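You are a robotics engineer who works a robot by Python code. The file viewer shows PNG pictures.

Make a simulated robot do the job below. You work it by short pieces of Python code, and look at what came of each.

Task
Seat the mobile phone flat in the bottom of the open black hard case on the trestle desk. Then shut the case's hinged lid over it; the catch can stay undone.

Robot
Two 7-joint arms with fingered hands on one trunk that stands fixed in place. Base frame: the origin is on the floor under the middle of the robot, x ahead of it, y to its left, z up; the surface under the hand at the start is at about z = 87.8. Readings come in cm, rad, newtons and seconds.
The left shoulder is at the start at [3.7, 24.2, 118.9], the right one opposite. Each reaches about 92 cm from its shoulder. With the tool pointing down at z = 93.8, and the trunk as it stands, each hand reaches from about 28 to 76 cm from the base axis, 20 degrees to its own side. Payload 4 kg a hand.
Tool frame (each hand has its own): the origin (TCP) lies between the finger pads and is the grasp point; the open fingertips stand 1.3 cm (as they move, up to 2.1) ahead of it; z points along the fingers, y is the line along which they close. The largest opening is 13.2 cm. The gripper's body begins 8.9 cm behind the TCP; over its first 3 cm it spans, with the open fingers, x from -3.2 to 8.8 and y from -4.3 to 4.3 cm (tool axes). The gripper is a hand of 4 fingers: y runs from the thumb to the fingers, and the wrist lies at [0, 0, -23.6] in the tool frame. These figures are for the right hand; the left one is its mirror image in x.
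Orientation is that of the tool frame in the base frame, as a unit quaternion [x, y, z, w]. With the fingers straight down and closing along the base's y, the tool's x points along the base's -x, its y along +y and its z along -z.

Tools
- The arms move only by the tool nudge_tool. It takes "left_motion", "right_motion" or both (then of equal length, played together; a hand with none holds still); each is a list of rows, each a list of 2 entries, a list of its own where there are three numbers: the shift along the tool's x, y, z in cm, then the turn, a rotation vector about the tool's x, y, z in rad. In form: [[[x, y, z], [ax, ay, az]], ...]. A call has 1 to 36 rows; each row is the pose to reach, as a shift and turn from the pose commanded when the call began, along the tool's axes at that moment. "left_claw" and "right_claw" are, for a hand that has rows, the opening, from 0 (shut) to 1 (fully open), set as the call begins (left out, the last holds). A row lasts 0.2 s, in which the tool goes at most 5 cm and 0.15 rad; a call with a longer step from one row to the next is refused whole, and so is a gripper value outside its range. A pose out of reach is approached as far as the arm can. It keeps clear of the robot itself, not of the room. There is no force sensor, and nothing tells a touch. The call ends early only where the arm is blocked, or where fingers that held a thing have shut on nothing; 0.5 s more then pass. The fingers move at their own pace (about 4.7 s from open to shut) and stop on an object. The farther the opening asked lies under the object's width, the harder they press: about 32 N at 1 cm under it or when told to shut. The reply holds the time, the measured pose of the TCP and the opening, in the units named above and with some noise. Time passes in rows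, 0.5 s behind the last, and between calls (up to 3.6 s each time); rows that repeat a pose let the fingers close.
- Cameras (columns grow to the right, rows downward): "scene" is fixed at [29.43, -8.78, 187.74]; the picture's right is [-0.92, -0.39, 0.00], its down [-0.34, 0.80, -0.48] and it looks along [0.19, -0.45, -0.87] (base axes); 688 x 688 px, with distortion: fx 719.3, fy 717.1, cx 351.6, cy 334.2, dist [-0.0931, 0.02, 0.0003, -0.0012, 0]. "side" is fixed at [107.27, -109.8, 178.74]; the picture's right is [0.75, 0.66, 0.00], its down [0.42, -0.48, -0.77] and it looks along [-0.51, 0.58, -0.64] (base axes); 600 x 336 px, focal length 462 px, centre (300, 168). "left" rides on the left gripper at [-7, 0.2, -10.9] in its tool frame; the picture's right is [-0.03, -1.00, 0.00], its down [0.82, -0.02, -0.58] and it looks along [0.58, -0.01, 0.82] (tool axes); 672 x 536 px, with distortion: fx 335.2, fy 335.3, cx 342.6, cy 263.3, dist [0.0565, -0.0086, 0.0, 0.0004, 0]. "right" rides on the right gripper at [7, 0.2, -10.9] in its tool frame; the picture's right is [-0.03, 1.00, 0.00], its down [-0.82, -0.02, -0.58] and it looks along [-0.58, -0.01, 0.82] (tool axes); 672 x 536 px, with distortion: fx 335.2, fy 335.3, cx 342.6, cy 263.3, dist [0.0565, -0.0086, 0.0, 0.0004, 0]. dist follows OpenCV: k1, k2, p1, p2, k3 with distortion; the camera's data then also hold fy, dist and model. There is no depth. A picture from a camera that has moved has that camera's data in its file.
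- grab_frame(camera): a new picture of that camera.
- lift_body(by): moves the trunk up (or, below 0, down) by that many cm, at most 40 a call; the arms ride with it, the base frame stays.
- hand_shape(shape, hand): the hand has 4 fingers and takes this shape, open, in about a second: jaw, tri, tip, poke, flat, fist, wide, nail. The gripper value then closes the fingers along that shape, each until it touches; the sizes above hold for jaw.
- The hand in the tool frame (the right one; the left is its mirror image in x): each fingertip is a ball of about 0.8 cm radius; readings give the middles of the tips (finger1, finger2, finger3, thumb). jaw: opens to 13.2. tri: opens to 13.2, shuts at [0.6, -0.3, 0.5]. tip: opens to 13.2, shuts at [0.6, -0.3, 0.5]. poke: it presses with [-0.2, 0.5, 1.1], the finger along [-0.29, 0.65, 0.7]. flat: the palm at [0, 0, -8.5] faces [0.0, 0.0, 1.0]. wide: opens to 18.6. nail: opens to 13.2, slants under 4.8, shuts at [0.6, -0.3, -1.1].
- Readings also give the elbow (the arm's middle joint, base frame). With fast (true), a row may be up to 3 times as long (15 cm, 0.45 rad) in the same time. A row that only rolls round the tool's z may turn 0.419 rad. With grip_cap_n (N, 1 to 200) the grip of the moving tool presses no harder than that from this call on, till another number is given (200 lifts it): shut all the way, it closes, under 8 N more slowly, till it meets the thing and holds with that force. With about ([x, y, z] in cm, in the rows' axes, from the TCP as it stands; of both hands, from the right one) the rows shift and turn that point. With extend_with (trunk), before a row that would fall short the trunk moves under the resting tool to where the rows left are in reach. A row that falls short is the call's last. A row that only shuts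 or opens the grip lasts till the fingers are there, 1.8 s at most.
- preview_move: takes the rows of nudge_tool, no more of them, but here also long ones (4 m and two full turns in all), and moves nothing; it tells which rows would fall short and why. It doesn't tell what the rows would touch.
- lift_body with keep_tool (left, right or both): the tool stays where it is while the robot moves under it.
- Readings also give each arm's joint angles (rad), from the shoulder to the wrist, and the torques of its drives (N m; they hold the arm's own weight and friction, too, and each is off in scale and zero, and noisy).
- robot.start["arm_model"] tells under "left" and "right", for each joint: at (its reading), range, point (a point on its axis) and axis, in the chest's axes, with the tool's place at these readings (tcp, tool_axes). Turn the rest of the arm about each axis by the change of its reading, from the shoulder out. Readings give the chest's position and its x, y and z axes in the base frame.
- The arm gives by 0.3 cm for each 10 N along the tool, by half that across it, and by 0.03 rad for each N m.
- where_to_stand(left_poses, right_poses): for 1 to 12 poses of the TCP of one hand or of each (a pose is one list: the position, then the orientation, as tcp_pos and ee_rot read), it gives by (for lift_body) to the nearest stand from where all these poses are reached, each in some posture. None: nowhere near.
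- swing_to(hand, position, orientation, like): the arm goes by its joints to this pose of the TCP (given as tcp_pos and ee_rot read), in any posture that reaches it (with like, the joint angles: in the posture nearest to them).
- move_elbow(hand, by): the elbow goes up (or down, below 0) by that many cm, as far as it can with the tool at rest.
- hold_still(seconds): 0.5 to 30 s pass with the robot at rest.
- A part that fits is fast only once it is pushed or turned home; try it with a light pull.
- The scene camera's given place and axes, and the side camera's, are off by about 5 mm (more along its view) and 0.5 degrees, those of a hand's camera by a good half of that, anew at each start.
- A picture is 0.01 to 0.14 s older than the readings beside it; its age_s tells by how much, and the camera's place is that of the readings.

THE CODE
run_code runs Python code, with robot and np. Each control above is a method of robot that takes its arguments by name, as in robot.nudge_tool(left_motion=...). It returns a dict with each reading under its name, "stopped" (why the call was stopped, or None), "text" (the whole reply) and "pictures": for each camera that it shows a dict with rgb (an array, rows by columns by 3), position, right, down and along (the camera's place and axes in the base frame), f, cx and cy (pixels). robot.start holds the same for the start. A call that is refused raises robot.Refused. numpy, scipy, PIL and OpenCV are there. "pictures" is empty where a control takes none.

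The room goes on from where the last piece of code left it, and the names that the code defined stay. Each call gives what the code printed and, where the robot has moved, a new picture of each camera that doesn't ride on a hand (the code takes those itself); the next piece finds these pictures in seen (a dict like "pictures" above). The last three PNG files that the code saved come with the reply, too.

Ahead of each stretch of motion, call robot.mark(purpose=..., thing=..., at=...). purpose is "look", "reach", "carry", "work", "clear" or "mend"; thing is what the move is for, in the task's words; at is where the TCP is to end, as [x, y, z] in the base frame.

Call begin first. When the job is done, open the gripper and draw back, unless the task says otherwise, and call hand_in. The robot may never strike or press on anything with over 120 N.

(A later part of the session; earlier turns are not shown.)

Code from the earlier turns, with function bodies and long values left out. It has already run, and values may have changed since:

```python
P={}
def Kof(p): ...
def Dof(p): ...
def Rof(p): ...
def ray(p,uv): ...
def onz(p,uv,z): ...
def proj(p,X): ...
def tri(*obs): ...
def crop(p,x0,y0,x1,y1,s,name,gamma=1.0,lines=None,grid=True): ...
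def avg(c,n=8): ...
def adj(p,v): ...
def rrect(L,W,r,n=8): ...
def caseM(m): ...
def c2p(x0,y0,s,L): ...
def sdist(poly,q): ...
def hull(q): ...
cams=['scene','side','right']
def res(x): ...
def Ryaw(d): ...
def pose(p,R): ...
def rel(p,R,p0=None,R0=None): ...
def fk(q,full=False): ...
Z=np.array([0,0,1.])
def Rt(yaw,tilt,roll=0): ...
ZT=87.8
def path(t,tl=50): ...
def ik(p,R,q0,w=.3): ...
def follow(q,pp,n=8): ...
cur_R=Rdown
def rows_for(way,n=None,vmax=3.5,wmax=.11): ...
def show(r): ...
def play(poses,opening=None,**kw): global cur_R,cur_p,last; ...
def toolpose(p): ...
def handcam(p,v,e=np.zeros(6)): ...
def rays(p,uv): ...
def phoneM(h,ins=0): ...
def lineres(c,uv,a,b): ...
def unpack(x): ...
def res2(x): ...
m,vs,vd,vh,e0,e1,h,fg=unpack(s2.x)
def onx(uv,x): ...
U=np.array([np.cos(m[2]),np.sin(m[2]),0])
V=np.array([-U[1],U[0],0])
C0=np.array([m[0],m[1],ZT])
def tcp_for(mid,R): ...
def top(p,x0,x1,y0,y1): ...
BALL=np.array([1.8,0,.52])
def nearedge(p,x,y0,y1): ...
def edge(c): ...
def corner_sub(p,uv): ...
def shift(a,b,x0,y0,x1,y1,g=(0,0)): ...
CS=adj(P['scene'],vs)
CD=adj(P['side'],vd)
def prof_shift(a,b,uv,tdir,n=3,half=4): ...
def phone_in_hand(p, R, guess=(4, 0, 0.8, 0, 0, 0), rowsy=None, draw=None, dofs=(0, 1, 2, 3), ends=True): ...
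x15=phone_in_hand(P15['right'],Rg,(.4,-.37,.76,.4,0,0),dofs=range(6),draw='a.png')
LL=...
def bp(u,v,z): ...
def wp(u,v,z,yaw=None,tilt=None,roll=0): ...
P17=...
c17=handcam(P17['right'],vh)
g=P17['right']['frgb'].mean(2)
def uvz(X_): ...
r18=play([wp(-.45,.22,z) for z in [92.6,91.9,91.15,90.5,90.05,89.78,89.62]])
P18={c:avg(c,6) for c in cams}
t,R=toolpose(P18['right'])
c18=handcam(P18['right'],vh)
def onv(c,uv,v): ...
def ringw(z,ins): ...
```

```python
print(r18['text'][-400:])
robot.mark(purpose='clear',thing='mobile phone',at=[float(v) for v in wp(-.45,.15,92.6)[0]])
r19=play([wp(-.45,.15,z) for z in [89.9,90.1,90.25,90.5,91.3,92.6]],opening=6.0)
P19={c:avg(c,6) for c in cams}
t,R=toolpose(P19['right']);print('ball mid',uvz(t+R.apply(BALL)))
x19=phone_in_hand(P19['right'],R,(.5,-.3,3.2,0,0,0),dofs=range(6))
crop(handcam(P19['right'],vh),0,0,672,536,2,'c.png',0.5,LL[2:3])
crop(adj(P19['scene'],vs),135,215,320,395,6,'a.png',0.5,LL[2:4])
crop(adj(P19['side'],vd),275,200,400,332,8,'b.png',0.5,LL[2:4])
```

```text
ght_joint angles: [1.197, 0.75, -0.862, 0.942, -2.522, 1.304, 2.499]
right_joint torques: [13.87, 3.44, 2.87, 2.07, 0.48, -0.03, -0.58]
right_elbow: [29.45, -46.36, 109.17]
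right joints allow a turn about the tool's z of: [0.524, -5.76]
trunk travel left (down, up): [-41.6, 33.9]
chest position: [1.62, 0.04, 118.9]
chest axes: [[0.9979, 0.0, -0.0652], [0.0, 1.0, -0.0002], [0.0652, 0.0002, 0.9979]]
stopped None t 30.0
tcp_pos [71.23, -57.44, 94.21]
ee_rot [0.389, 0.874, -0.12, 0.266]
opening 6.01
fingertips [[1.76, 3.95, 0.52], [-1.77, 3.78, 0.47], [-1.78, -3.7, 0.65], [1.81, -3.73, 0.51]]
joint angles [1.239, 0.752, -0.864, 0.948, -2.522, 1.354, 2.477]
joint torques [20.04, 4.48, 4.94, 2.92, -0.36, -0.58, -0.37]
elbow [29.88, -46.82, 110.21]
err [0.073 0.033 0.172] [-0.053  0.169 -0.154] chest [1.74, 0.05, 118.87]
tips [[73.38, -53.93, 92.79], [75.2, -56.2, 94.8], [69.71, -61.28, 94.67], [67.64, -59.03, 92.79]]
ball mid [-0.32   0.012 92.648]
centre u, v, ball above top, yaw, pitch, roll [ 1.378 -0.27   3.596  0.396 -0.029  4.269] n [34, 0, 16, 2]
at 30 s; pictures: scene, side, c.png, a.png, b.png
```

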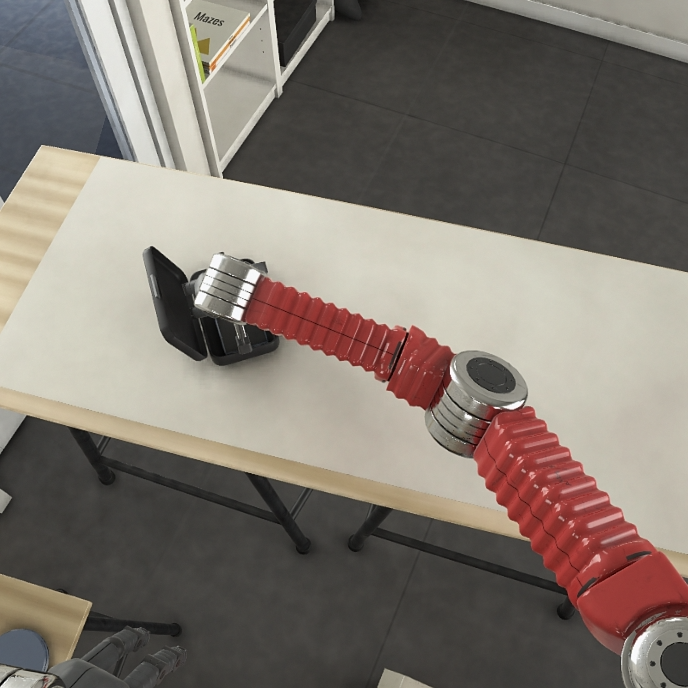

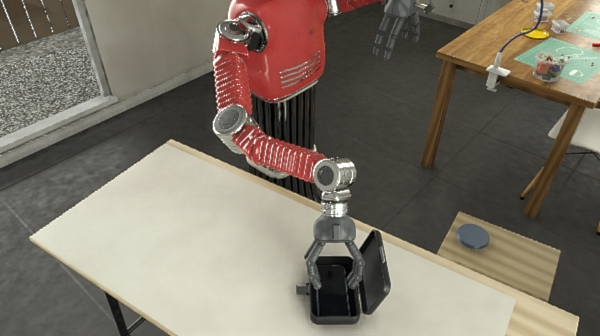

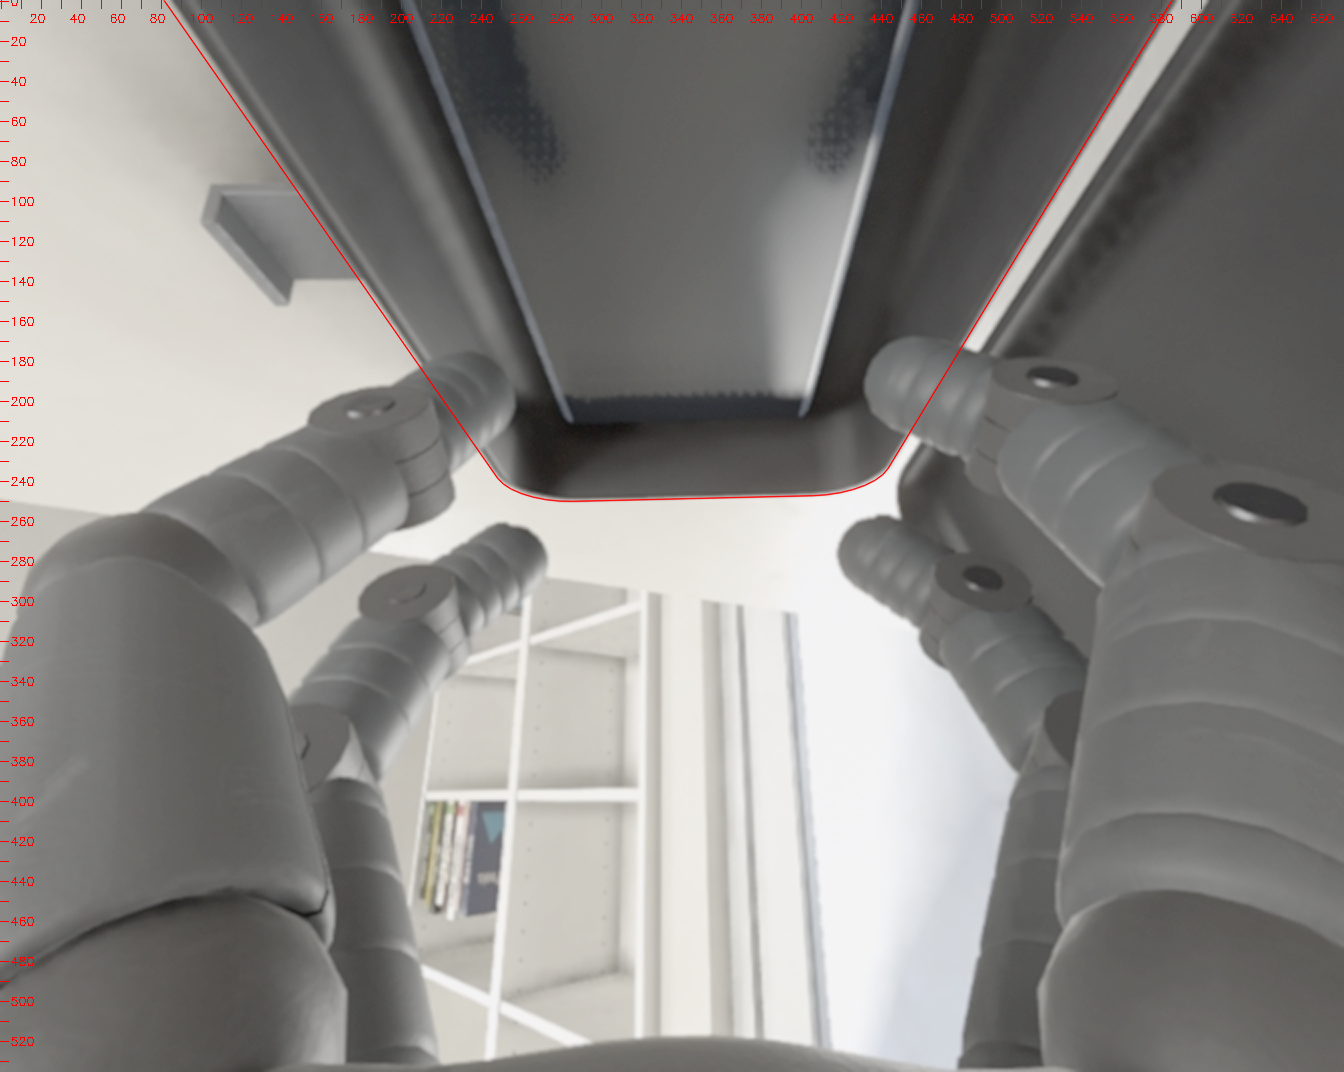

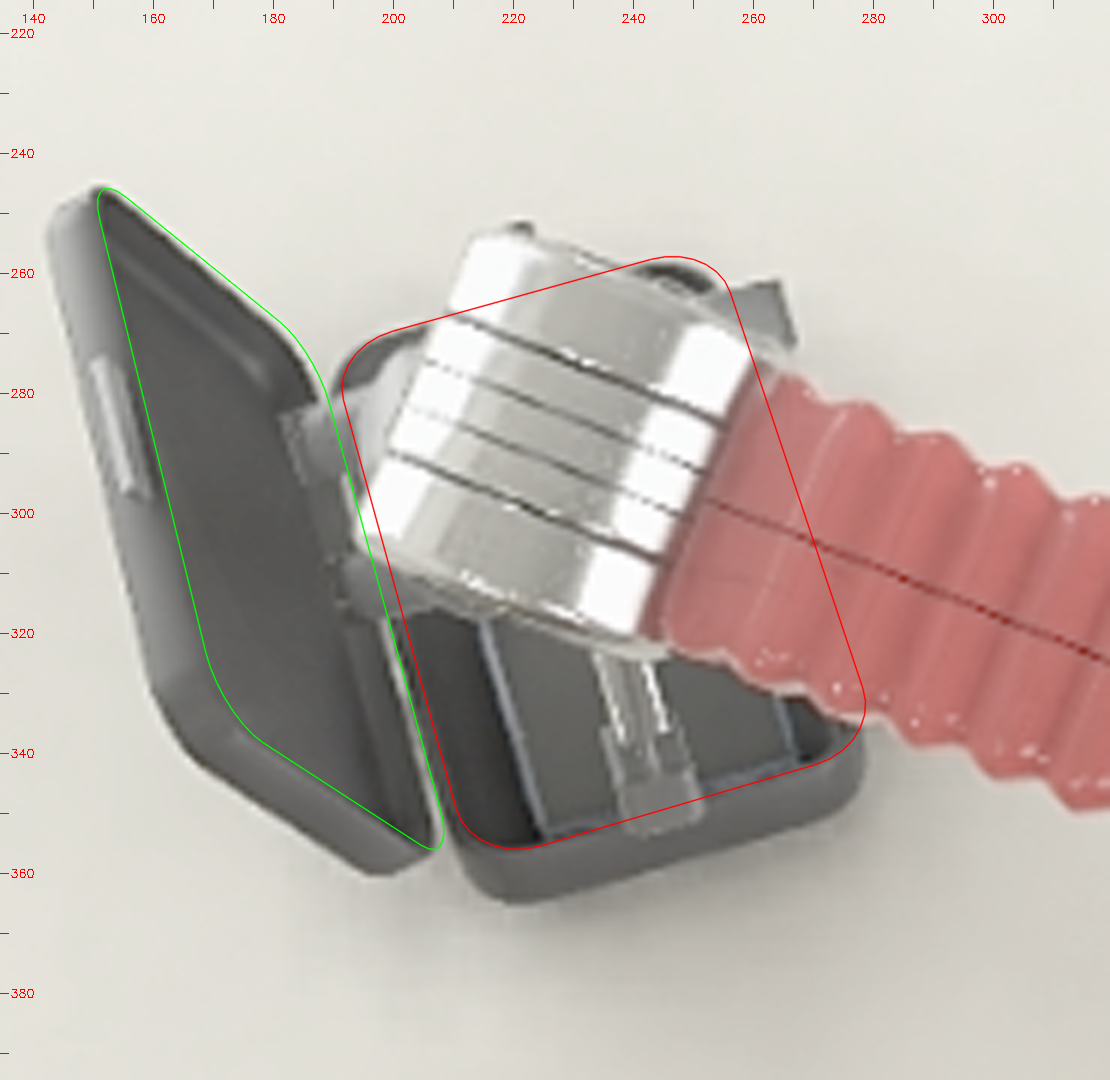

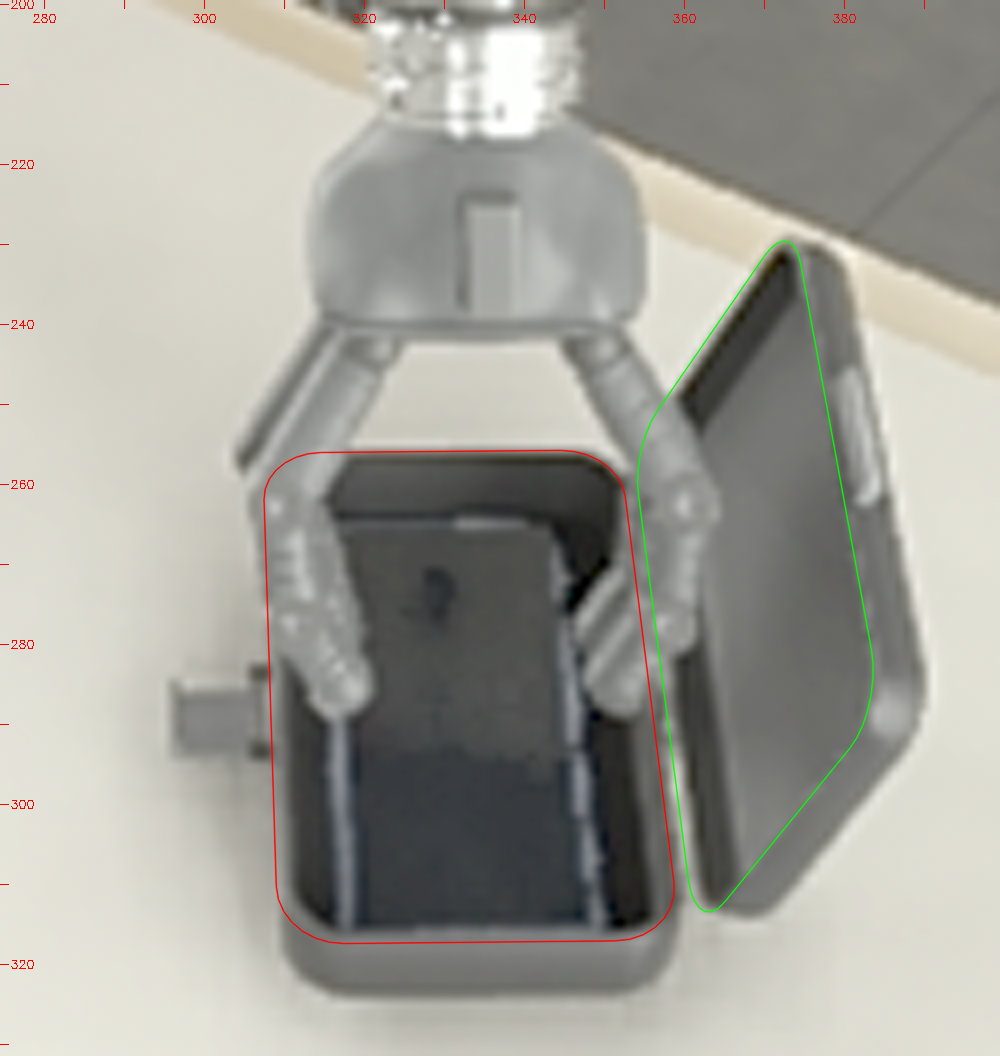

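```python
HV,HZ=5.93,90.83
def rear(al,r=8.2,n=2.32):
    a=np.radians(al);return HV-r*np.cos(a)+n*np.sin(a),HZ+r*np.sin(a)+n*np.cos(a)
TL=40;HG=2.7
way1=[wp(-.9,1.2,96,tilt=36),wp(-1.4,3.3,100.3,tilt=38),wp(-1.8,5.2,102.8,tilt=TL),wp(-2,7,103.8,tilt=TL),wp(-2,9.2,103.6,tilt=TL),wp(-2,10.3,102.2,tilt=TL),wp(-2,10.3,100,tilt=TL),wp(-2,9.9,98.1,tilt=TL)]
way2=[wp(-2,rear(a)[0]-HG,rear(a)[1],tilt=TL) for a in [107,100,92,85,78,70]]
pv=robot.preview_move(right_motion=[rel(*q) for q in way1+way2+[wp(-2,rear(a)[0]-HG,rear(a)[1],tilt=TL) for a in [45,20,0]]]);print(pv['text'])
if 'every row' in pv['text']:
    robot.mark(purpose='reach',thing="case's hinged lid",at=[float(v) for v in way1[-1][0]])
    r20=play(rows_for(way1,vmax=2.6),opening=3.8)
    P20={c:avg(c,4) for c in cams}
    crop(P20['right'],0,0,672,536,1.5,'c.png',0.5)
    crop(P20['scene'],105,195,320,395,5,'a.png',0.5)
    crop(P20['side'],275,170,440,332,6,'b.png',0.5)
```

```text
every row is in reach
right fingertips at the last pose, as now bent (base frame): [[68.3, -56.2, 93.3], [70.1, -58.3, 95.6], [64.6, -63.4, 95.5], [62.6, -61.4, 93.3]]
stopped None t 32.7
tcp_pos [77.46, -49.68, 99.86]
ee_rot [0.382, 0.859, -0.139, 0.311]
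opening 3.78
fingertips [[1.76, 2.61, 0.55], [-1.81, 2.64, 0.54], [-1.76, -2.72, 0.53], [1.78, -2.6, 0.52]]
joint angles [1.426, 0.559, -1.033, 0.801, -2.581, 1.353, 2.578]
joint torques [21.46, 2.63, 5.11, 3.06, -0.33, -0.55, -0.31]
elbow [34.83, -40.94, 114.02]
err [ 0.215 -0.012  0.205] [ 0.076  0.161 -0.094] chest [1.76, 0.05, 118.83]
tips [[78.73, -47.19, 98.31], [80.58, -49.2, 100.6], [76.57, -52.76, 100.58], [74.84, -50.65, 98.32]]
at 33 s; pictures: scene, side, c.png, a.png, b.png
```

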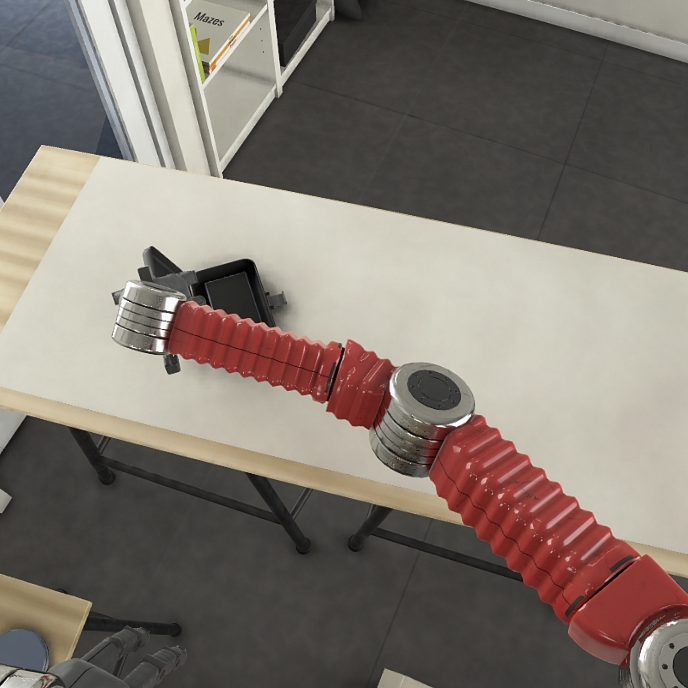

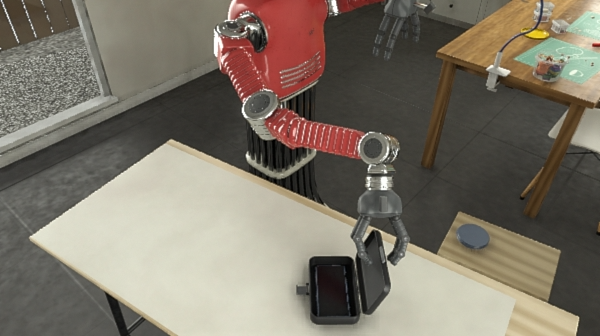

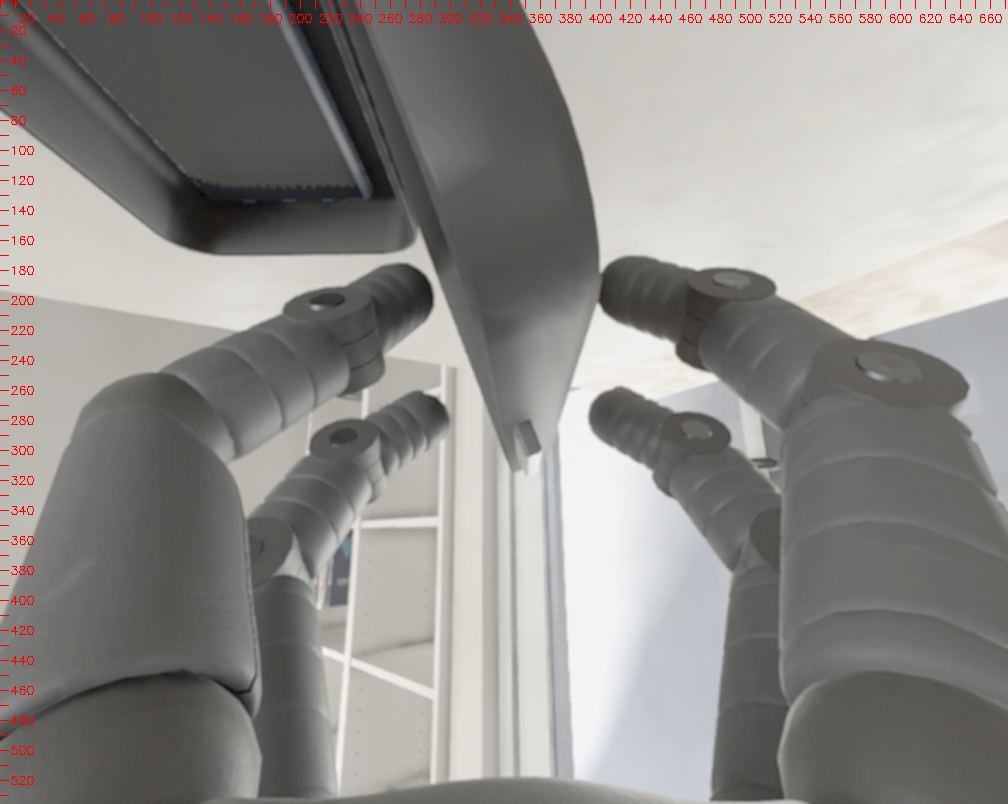

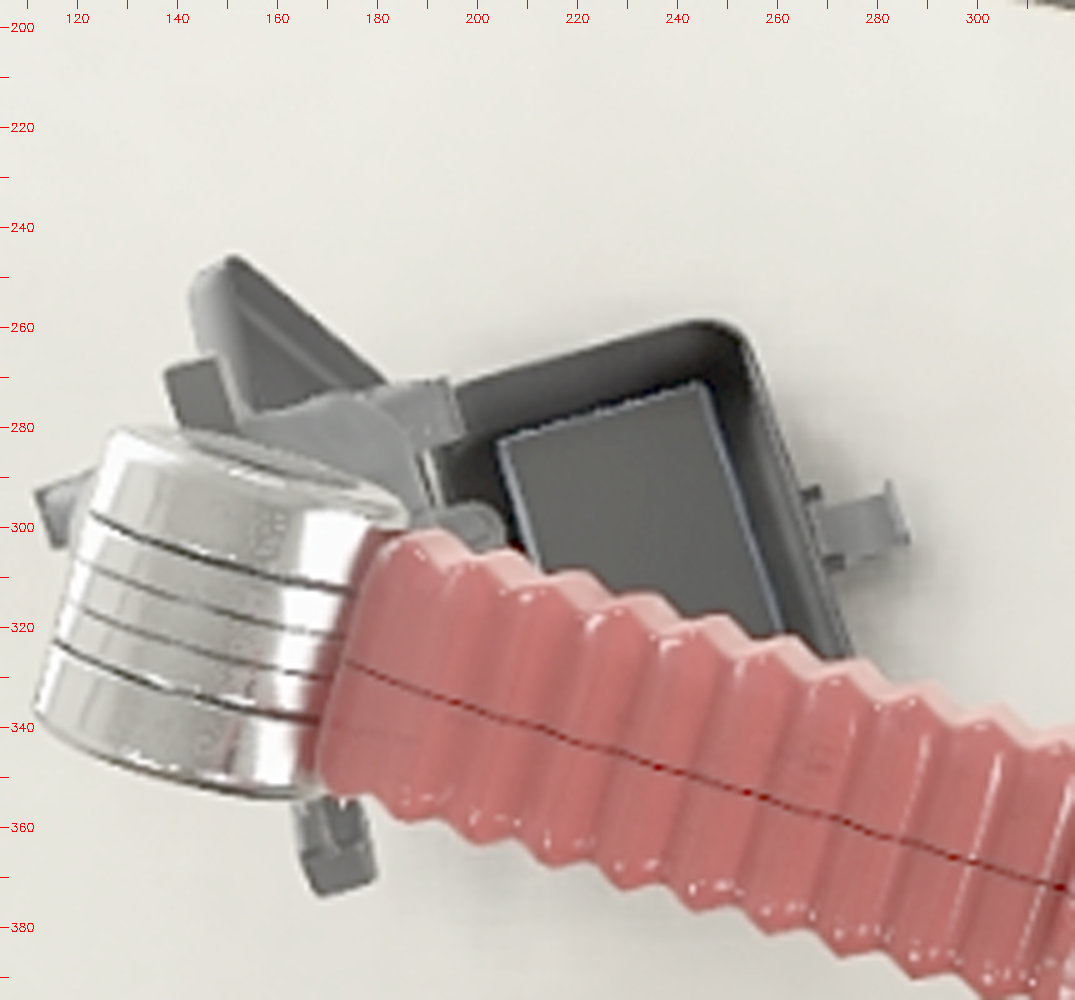

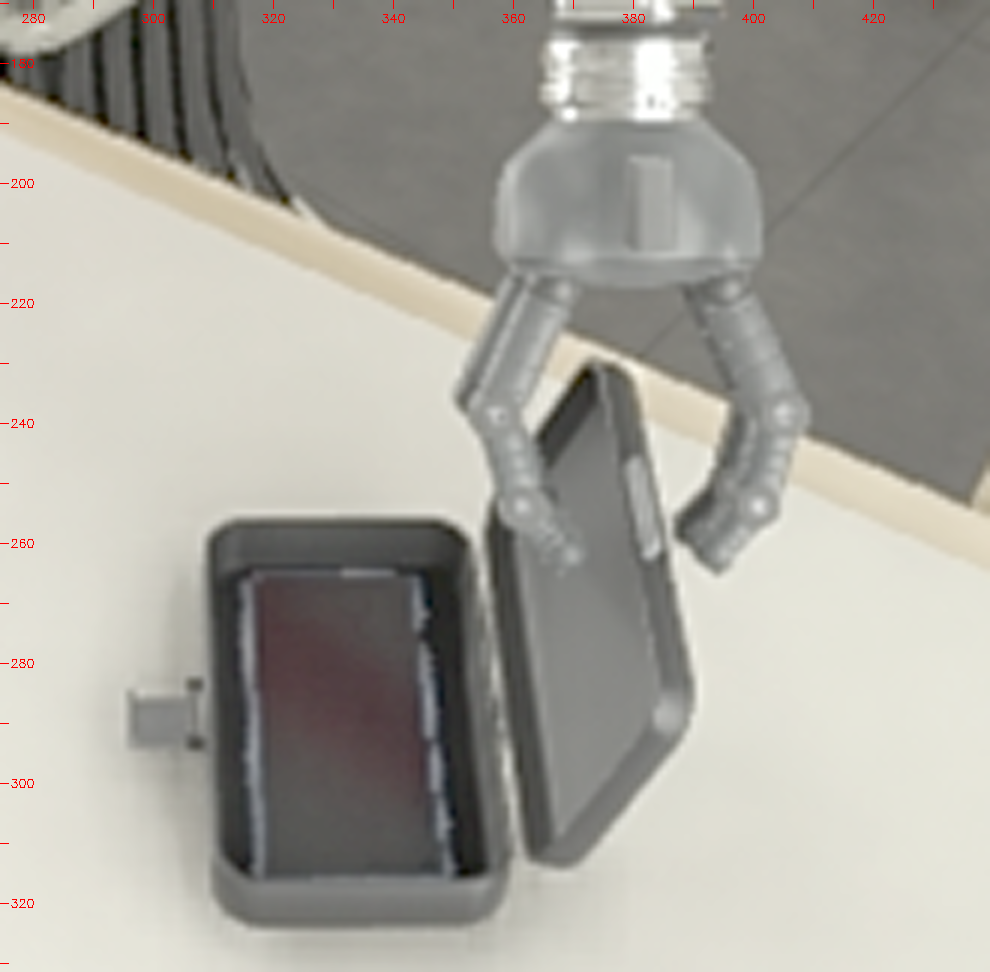

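```python
print('phone corners',[uvz(onz(CS,q,89.1)).round(2) for q in [(205.7,282.3),(244,272)]],[uvz(onz(CD,q,89.1)).round(2) for q in [(317,265.6),(343.5,265.6)]])
robot.mark(purpose='work',thing="case's hinged lid",at=[float(v) for v in wp(-2,rear(0)[0]-HG,rear(0)[1],tilt=TL)[0]])
way2=[wp(-2,rear(a)[0]-HG,rear(a)[1]-.15,tilt=TL) for a in [105,100,92,85,78,70]]
r21=play(rows_for(way2,vmax=1.15))
P21={c:avg(c,4) for c in cams}
def lidlines(al,dv=.27,du=-.05):
    mm=m.copy();mm[:2]+=(dv*V+du*U)[:2];mm[7]=np.radians(al);b,l=caseM(mm);return [(b[2],(255,0,0)),(l[0],(0,255,0)),(l[2],(0,255,0))]
crop(P21['right'],0,0,672,536,1.5,'c.png',0.5)
crop(adj(P21['scene'],vs),105,195,320,395,5,'a.png',0.5,lidlines(70))
crop(adj(P21['side'],vd),275,170,440,332,6,'b.png',0.5,lidlines(70))
```

```text
phone corners [array([ 6.9 ,  3.34, 89.1 ]), array([ 6.81, -3.16, 89.1 ])] [array([-6.9 , -3.08, 89.1 ]), array([-6.83,  3.34, 89.1 ])]
stopped None t 34.8
tcp_pos [71.68, -54.55, 100.74]
ee_rot [0.382, 0.859, -0.139, 0.311]
opening 3.79
fingertips [[1.84, 2.64, 0.52], [-1.81, 2.64, 0.54], [-1.76, -2.72, 0.53], [1.78, -2.6, 0.52]]
joint angles [1.34, 0.794, -0.988, 1.121, -2.522, 1.442, 2.599]
joint torques [19.38, 3.67, 5.81, 2.21, -0.37, -0.5, -0.36]
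elbow [29.33, -47.44, 112.84]
err [-0.154  0.01   0.006] [ 0.076  0.161 -0.094] chest [1.76, 0.05, 118.83]
tips [[72.92, -51.98, 99.16], [74.8, -54.07, 101.48], [70.79, -57.63, 101.46], [69.06, -55.52, 99.2]]
at 35 s; pictures: scene, side, c.png, a.png, b.png
```

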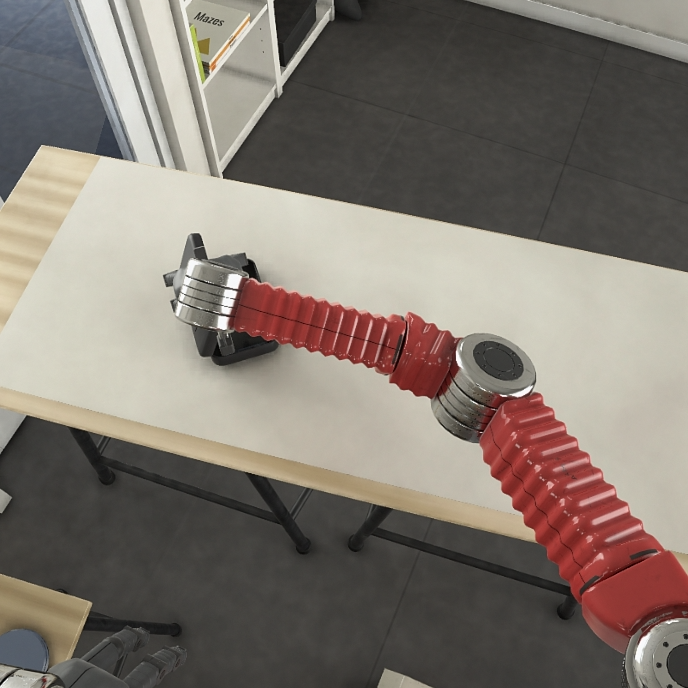

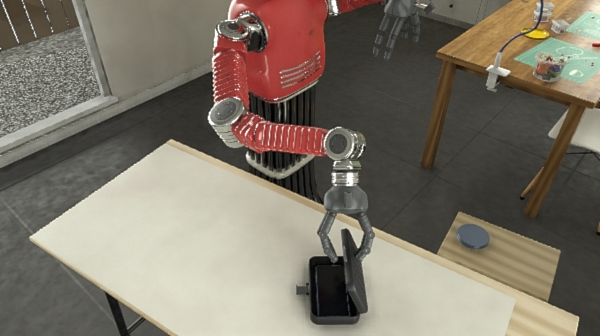

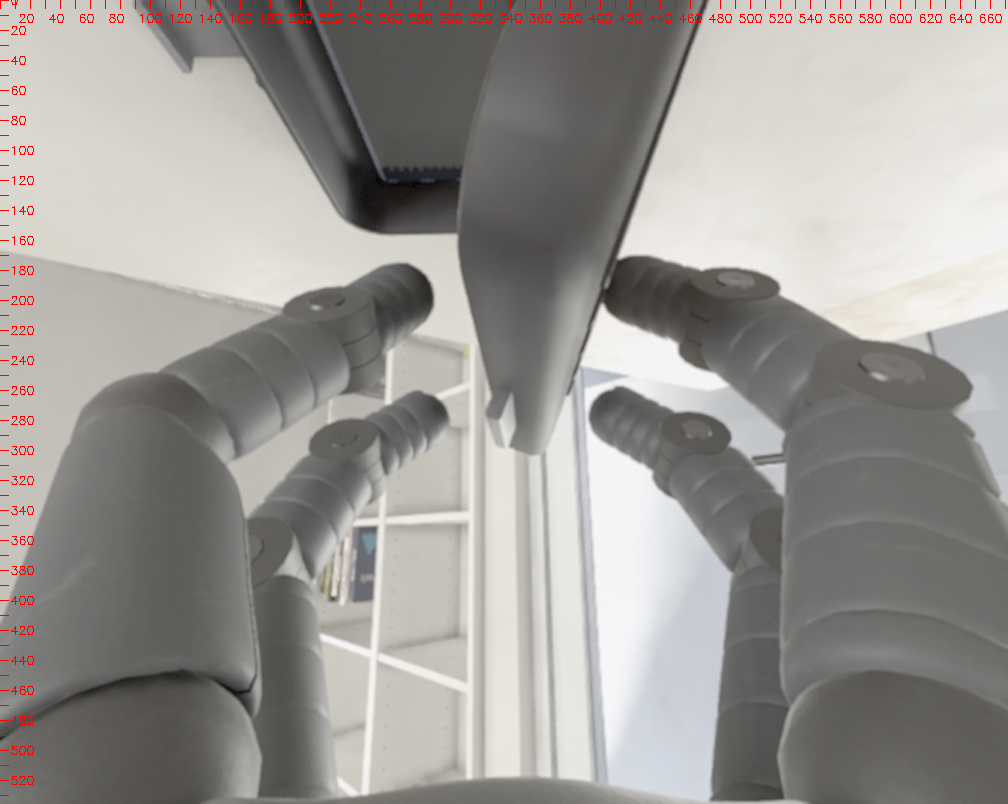

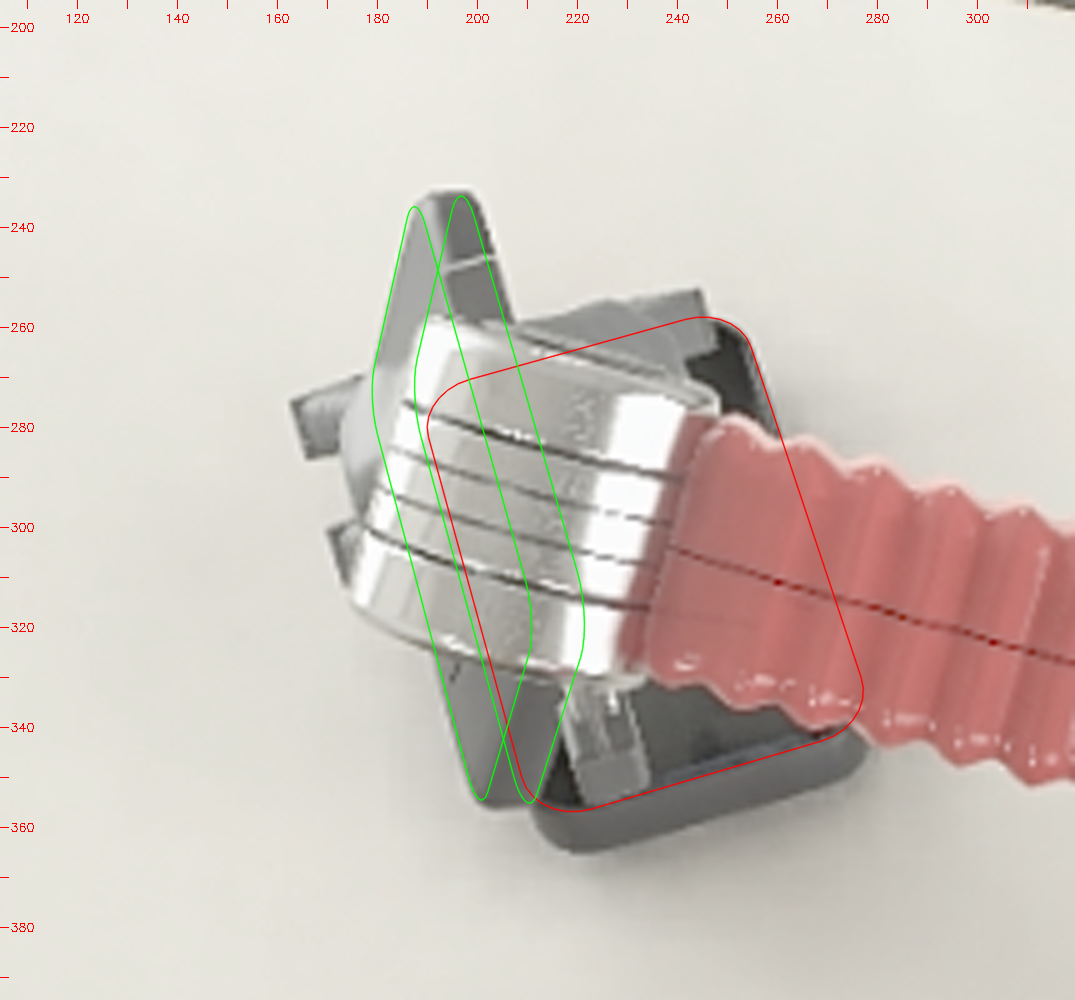

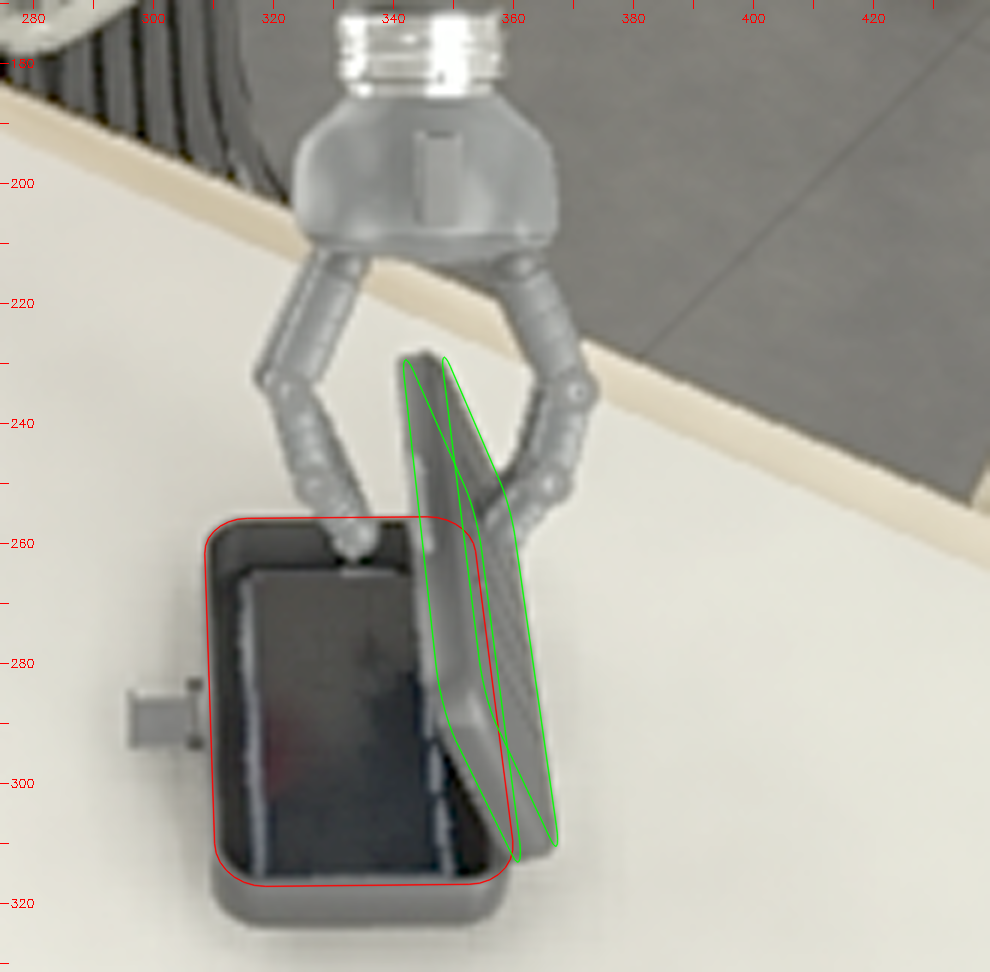

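```python
ang=[67,62,55,48,41,34,27,20,14,9,5,2,0]
ro=[wp(-2+1.0*(70-a)/70,rear(a,8.3)[0]-HG,rear(a,8.3)[1]-.1,tilt=TL) for a in ang]
pv=robot.preview_move(right_motion=[rel(*q) for q in ro]);print(pv['text'])
if 'every row' in pv['text']:
    r22=play(ro)
    P22={c:avg(c,4) for c in cams}
    crop(P22['right'],0,0,672,536,1.5,'c.png',0.5)
    crop(adj(P22['scene'],vs),155,215,330,395,6,'a.png',0.5)
    crop(adj(P22['side'],vd),275,215,385,332,9,'b.png',0.5,lidlines(0))
```

```text
every row is in reach
right fingertips at the last pose, as now bent (base frame): [[68.0, -57.8, 93.2], [69.9, -59.9, 95.5], [65.9, -63.5, 95.5], [64.1, -61.4, 93.2]]
stopped None t 37.6
tcp_pos [66.85, -60.17, 95.18]
ee_rot [0.383, 0.858, -0.136, 0.314]
opening 3.83
fingertips [[1.74, 2.85, 0.48], [-1.81, 2.64, 0.54], [-1.76, -2.72, 0.53], [1.8, -2.7, 0.46]]
joint angles [1.166, 0.976, -0.955, 1.255, -2.48, 1.319, 2.63]
joint torques [12.21, 5.39, 5.18, 0.45, 0.25, 0.1, -0.39]
elbow [24.25, -52.2, 110.51]
err [0.039 0.279 0.575] [ 0.26  -0.317 -0.081] chest [1.69, 0.08, 118.85]
tips [[68.29, -57.49, 93.71], [69.97, -59.69, 95.95], [65.96, -63.25, 95.89], [64.13, -61.17, 93.65]]
at 38 s; pictures: scene, side, c.png, a.png, b.png
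```

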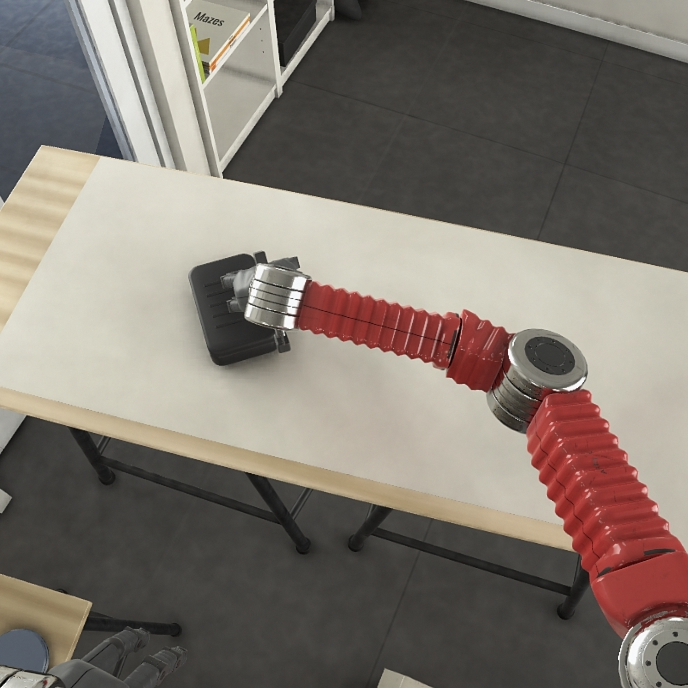

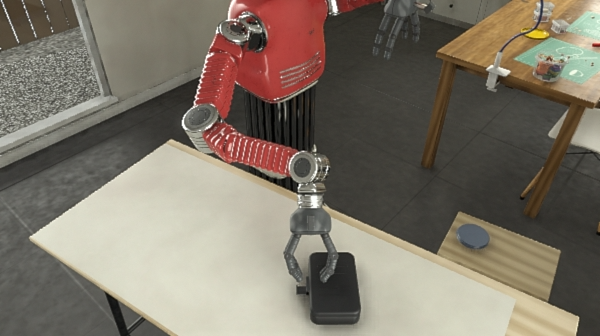

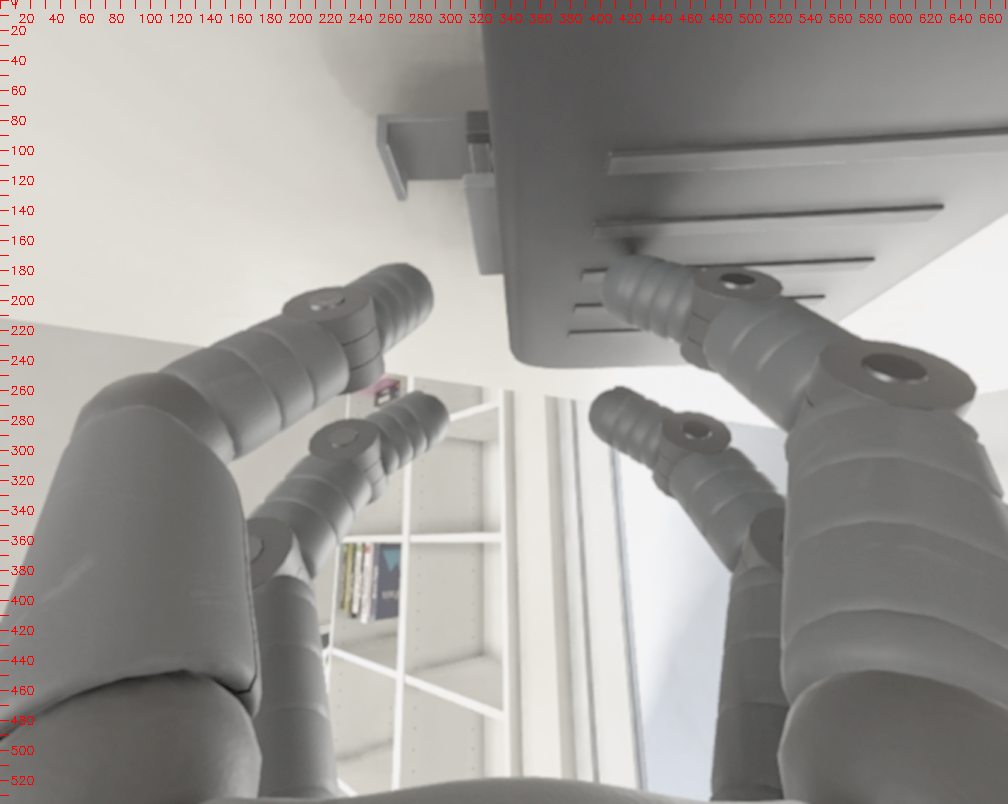

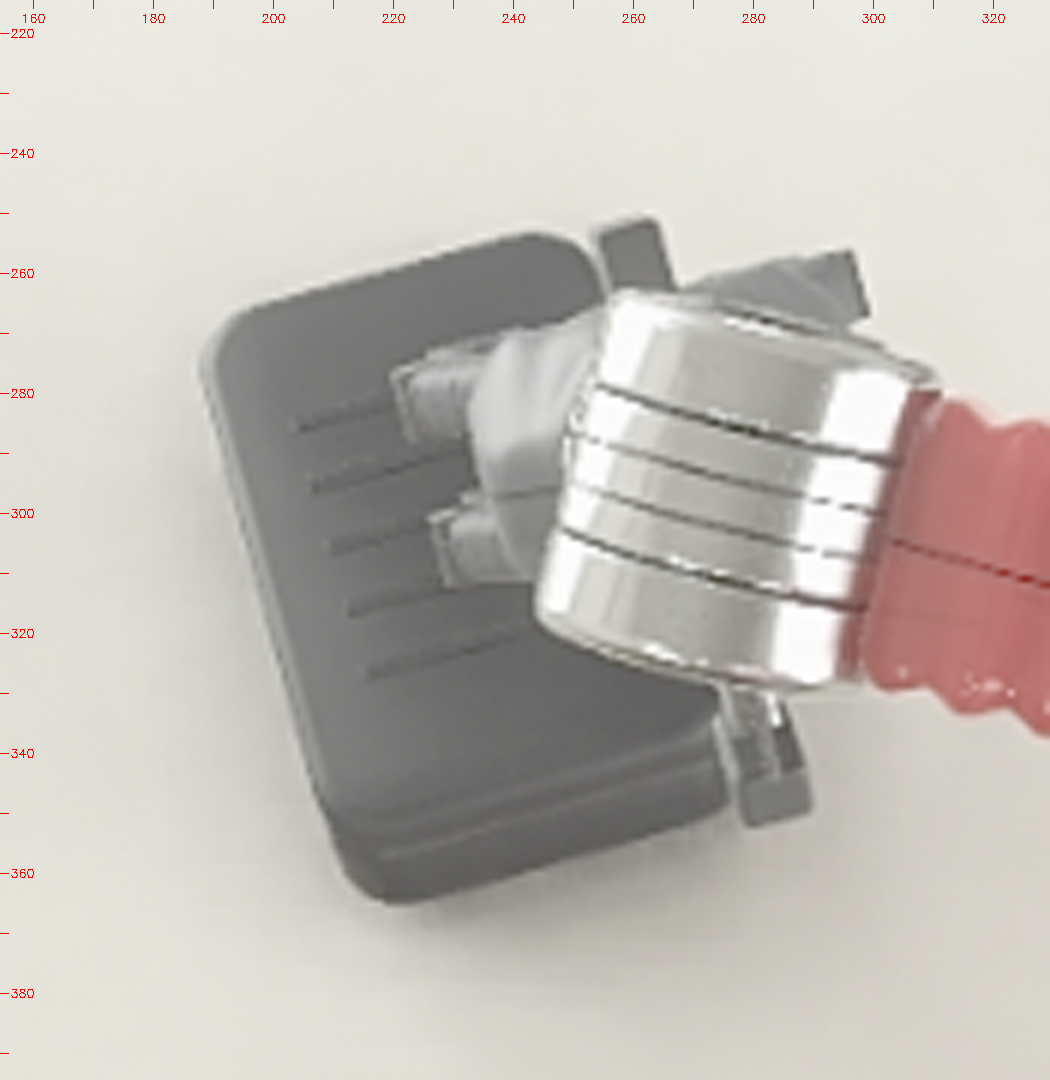

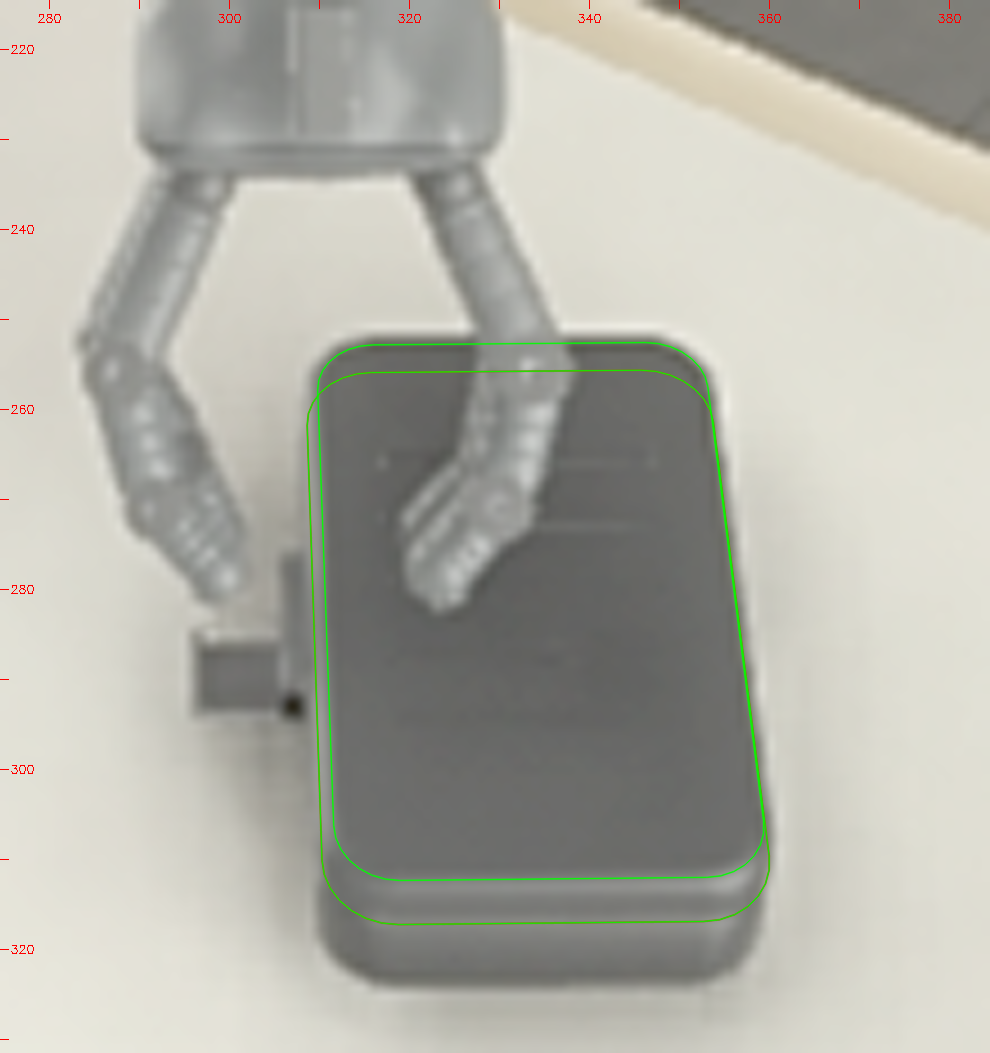

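```python
v0=rear(0,8.3)[0]-HG
way=[wp(-1.2,v0,96,tilt=TL),wp(-5,v0-1.5,100,tilt=38),wp(-17,-11,105,yaw=-35,tilt=30)]
ro=rows_for(way,vmax=3.8)
pv=robot.preview_move(right_motion=[rel(*q) for q in ro]);print(pv['text'])
if 'every row' in pv['text']:
    robot.mark(purpose='clear',thing="case's hinged lid",at=[float(v) for v in way[-1][0]])
    r23=play(ro,opening=13.2)
    P23={c:avg(c,8) for c in cams}
    c23=handcam(P23['right'],vh);q=proj(c23,C0+2*Z)[0].astype(int)
    crop(c23,max(0,q[0]-120),max(0,q[1]-90),min(672,q[0]+120),q[1]+90,5,'c.png',0.5)
    crop(adj(P23['scene'],vs),170,235,305,380,7,'a.png',0.5)
    crop(adj(P23['side'],vd),285,240,375,332,10,'b.png',0.5)
```

```text
every row is in reach
right fingertips at the last pose, as now bent (base frame): [[52.5, -49.4, 105.2], [55.0, -51.3, 107.0], [51.9, -55.7, 106.9], [49.3, -53.9, 105.2]]
stopped None t 39.8
tcp_pos [52.05, -52.52, 106.61]
ee_rot [0.291, 0.921, -0.079, 0.246]
opening 13.18
fingertips [[1.74, 7.33, 0.47], [-1.75, 7.34, 0.51], [-1.84, -7.43, 0.57], [1.85, -7.43, 0.41]]
joint angles [1.213, 1.342, -0.834, 1.89, -2.03, 1.655, 2.599]
joint torques [11.33, 5.94, 7.6, 0.05, -0.2, -0.44, -0.29]
elbow [14.17, -58.14, 116.54]
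err [0.005 0.009 0.26 ] [-0.082  0.117 -0.105] chest [1.86, -0.1, 118.79]
tips [[55.22, -45.79, 105.32], [57.72, -47.53, 107.02], [49.31, -59.68, 107.05], [46.63, -57.8, 105.35]]
at 40 s; pictures: scene, side, c.png, a.png, b.png
```

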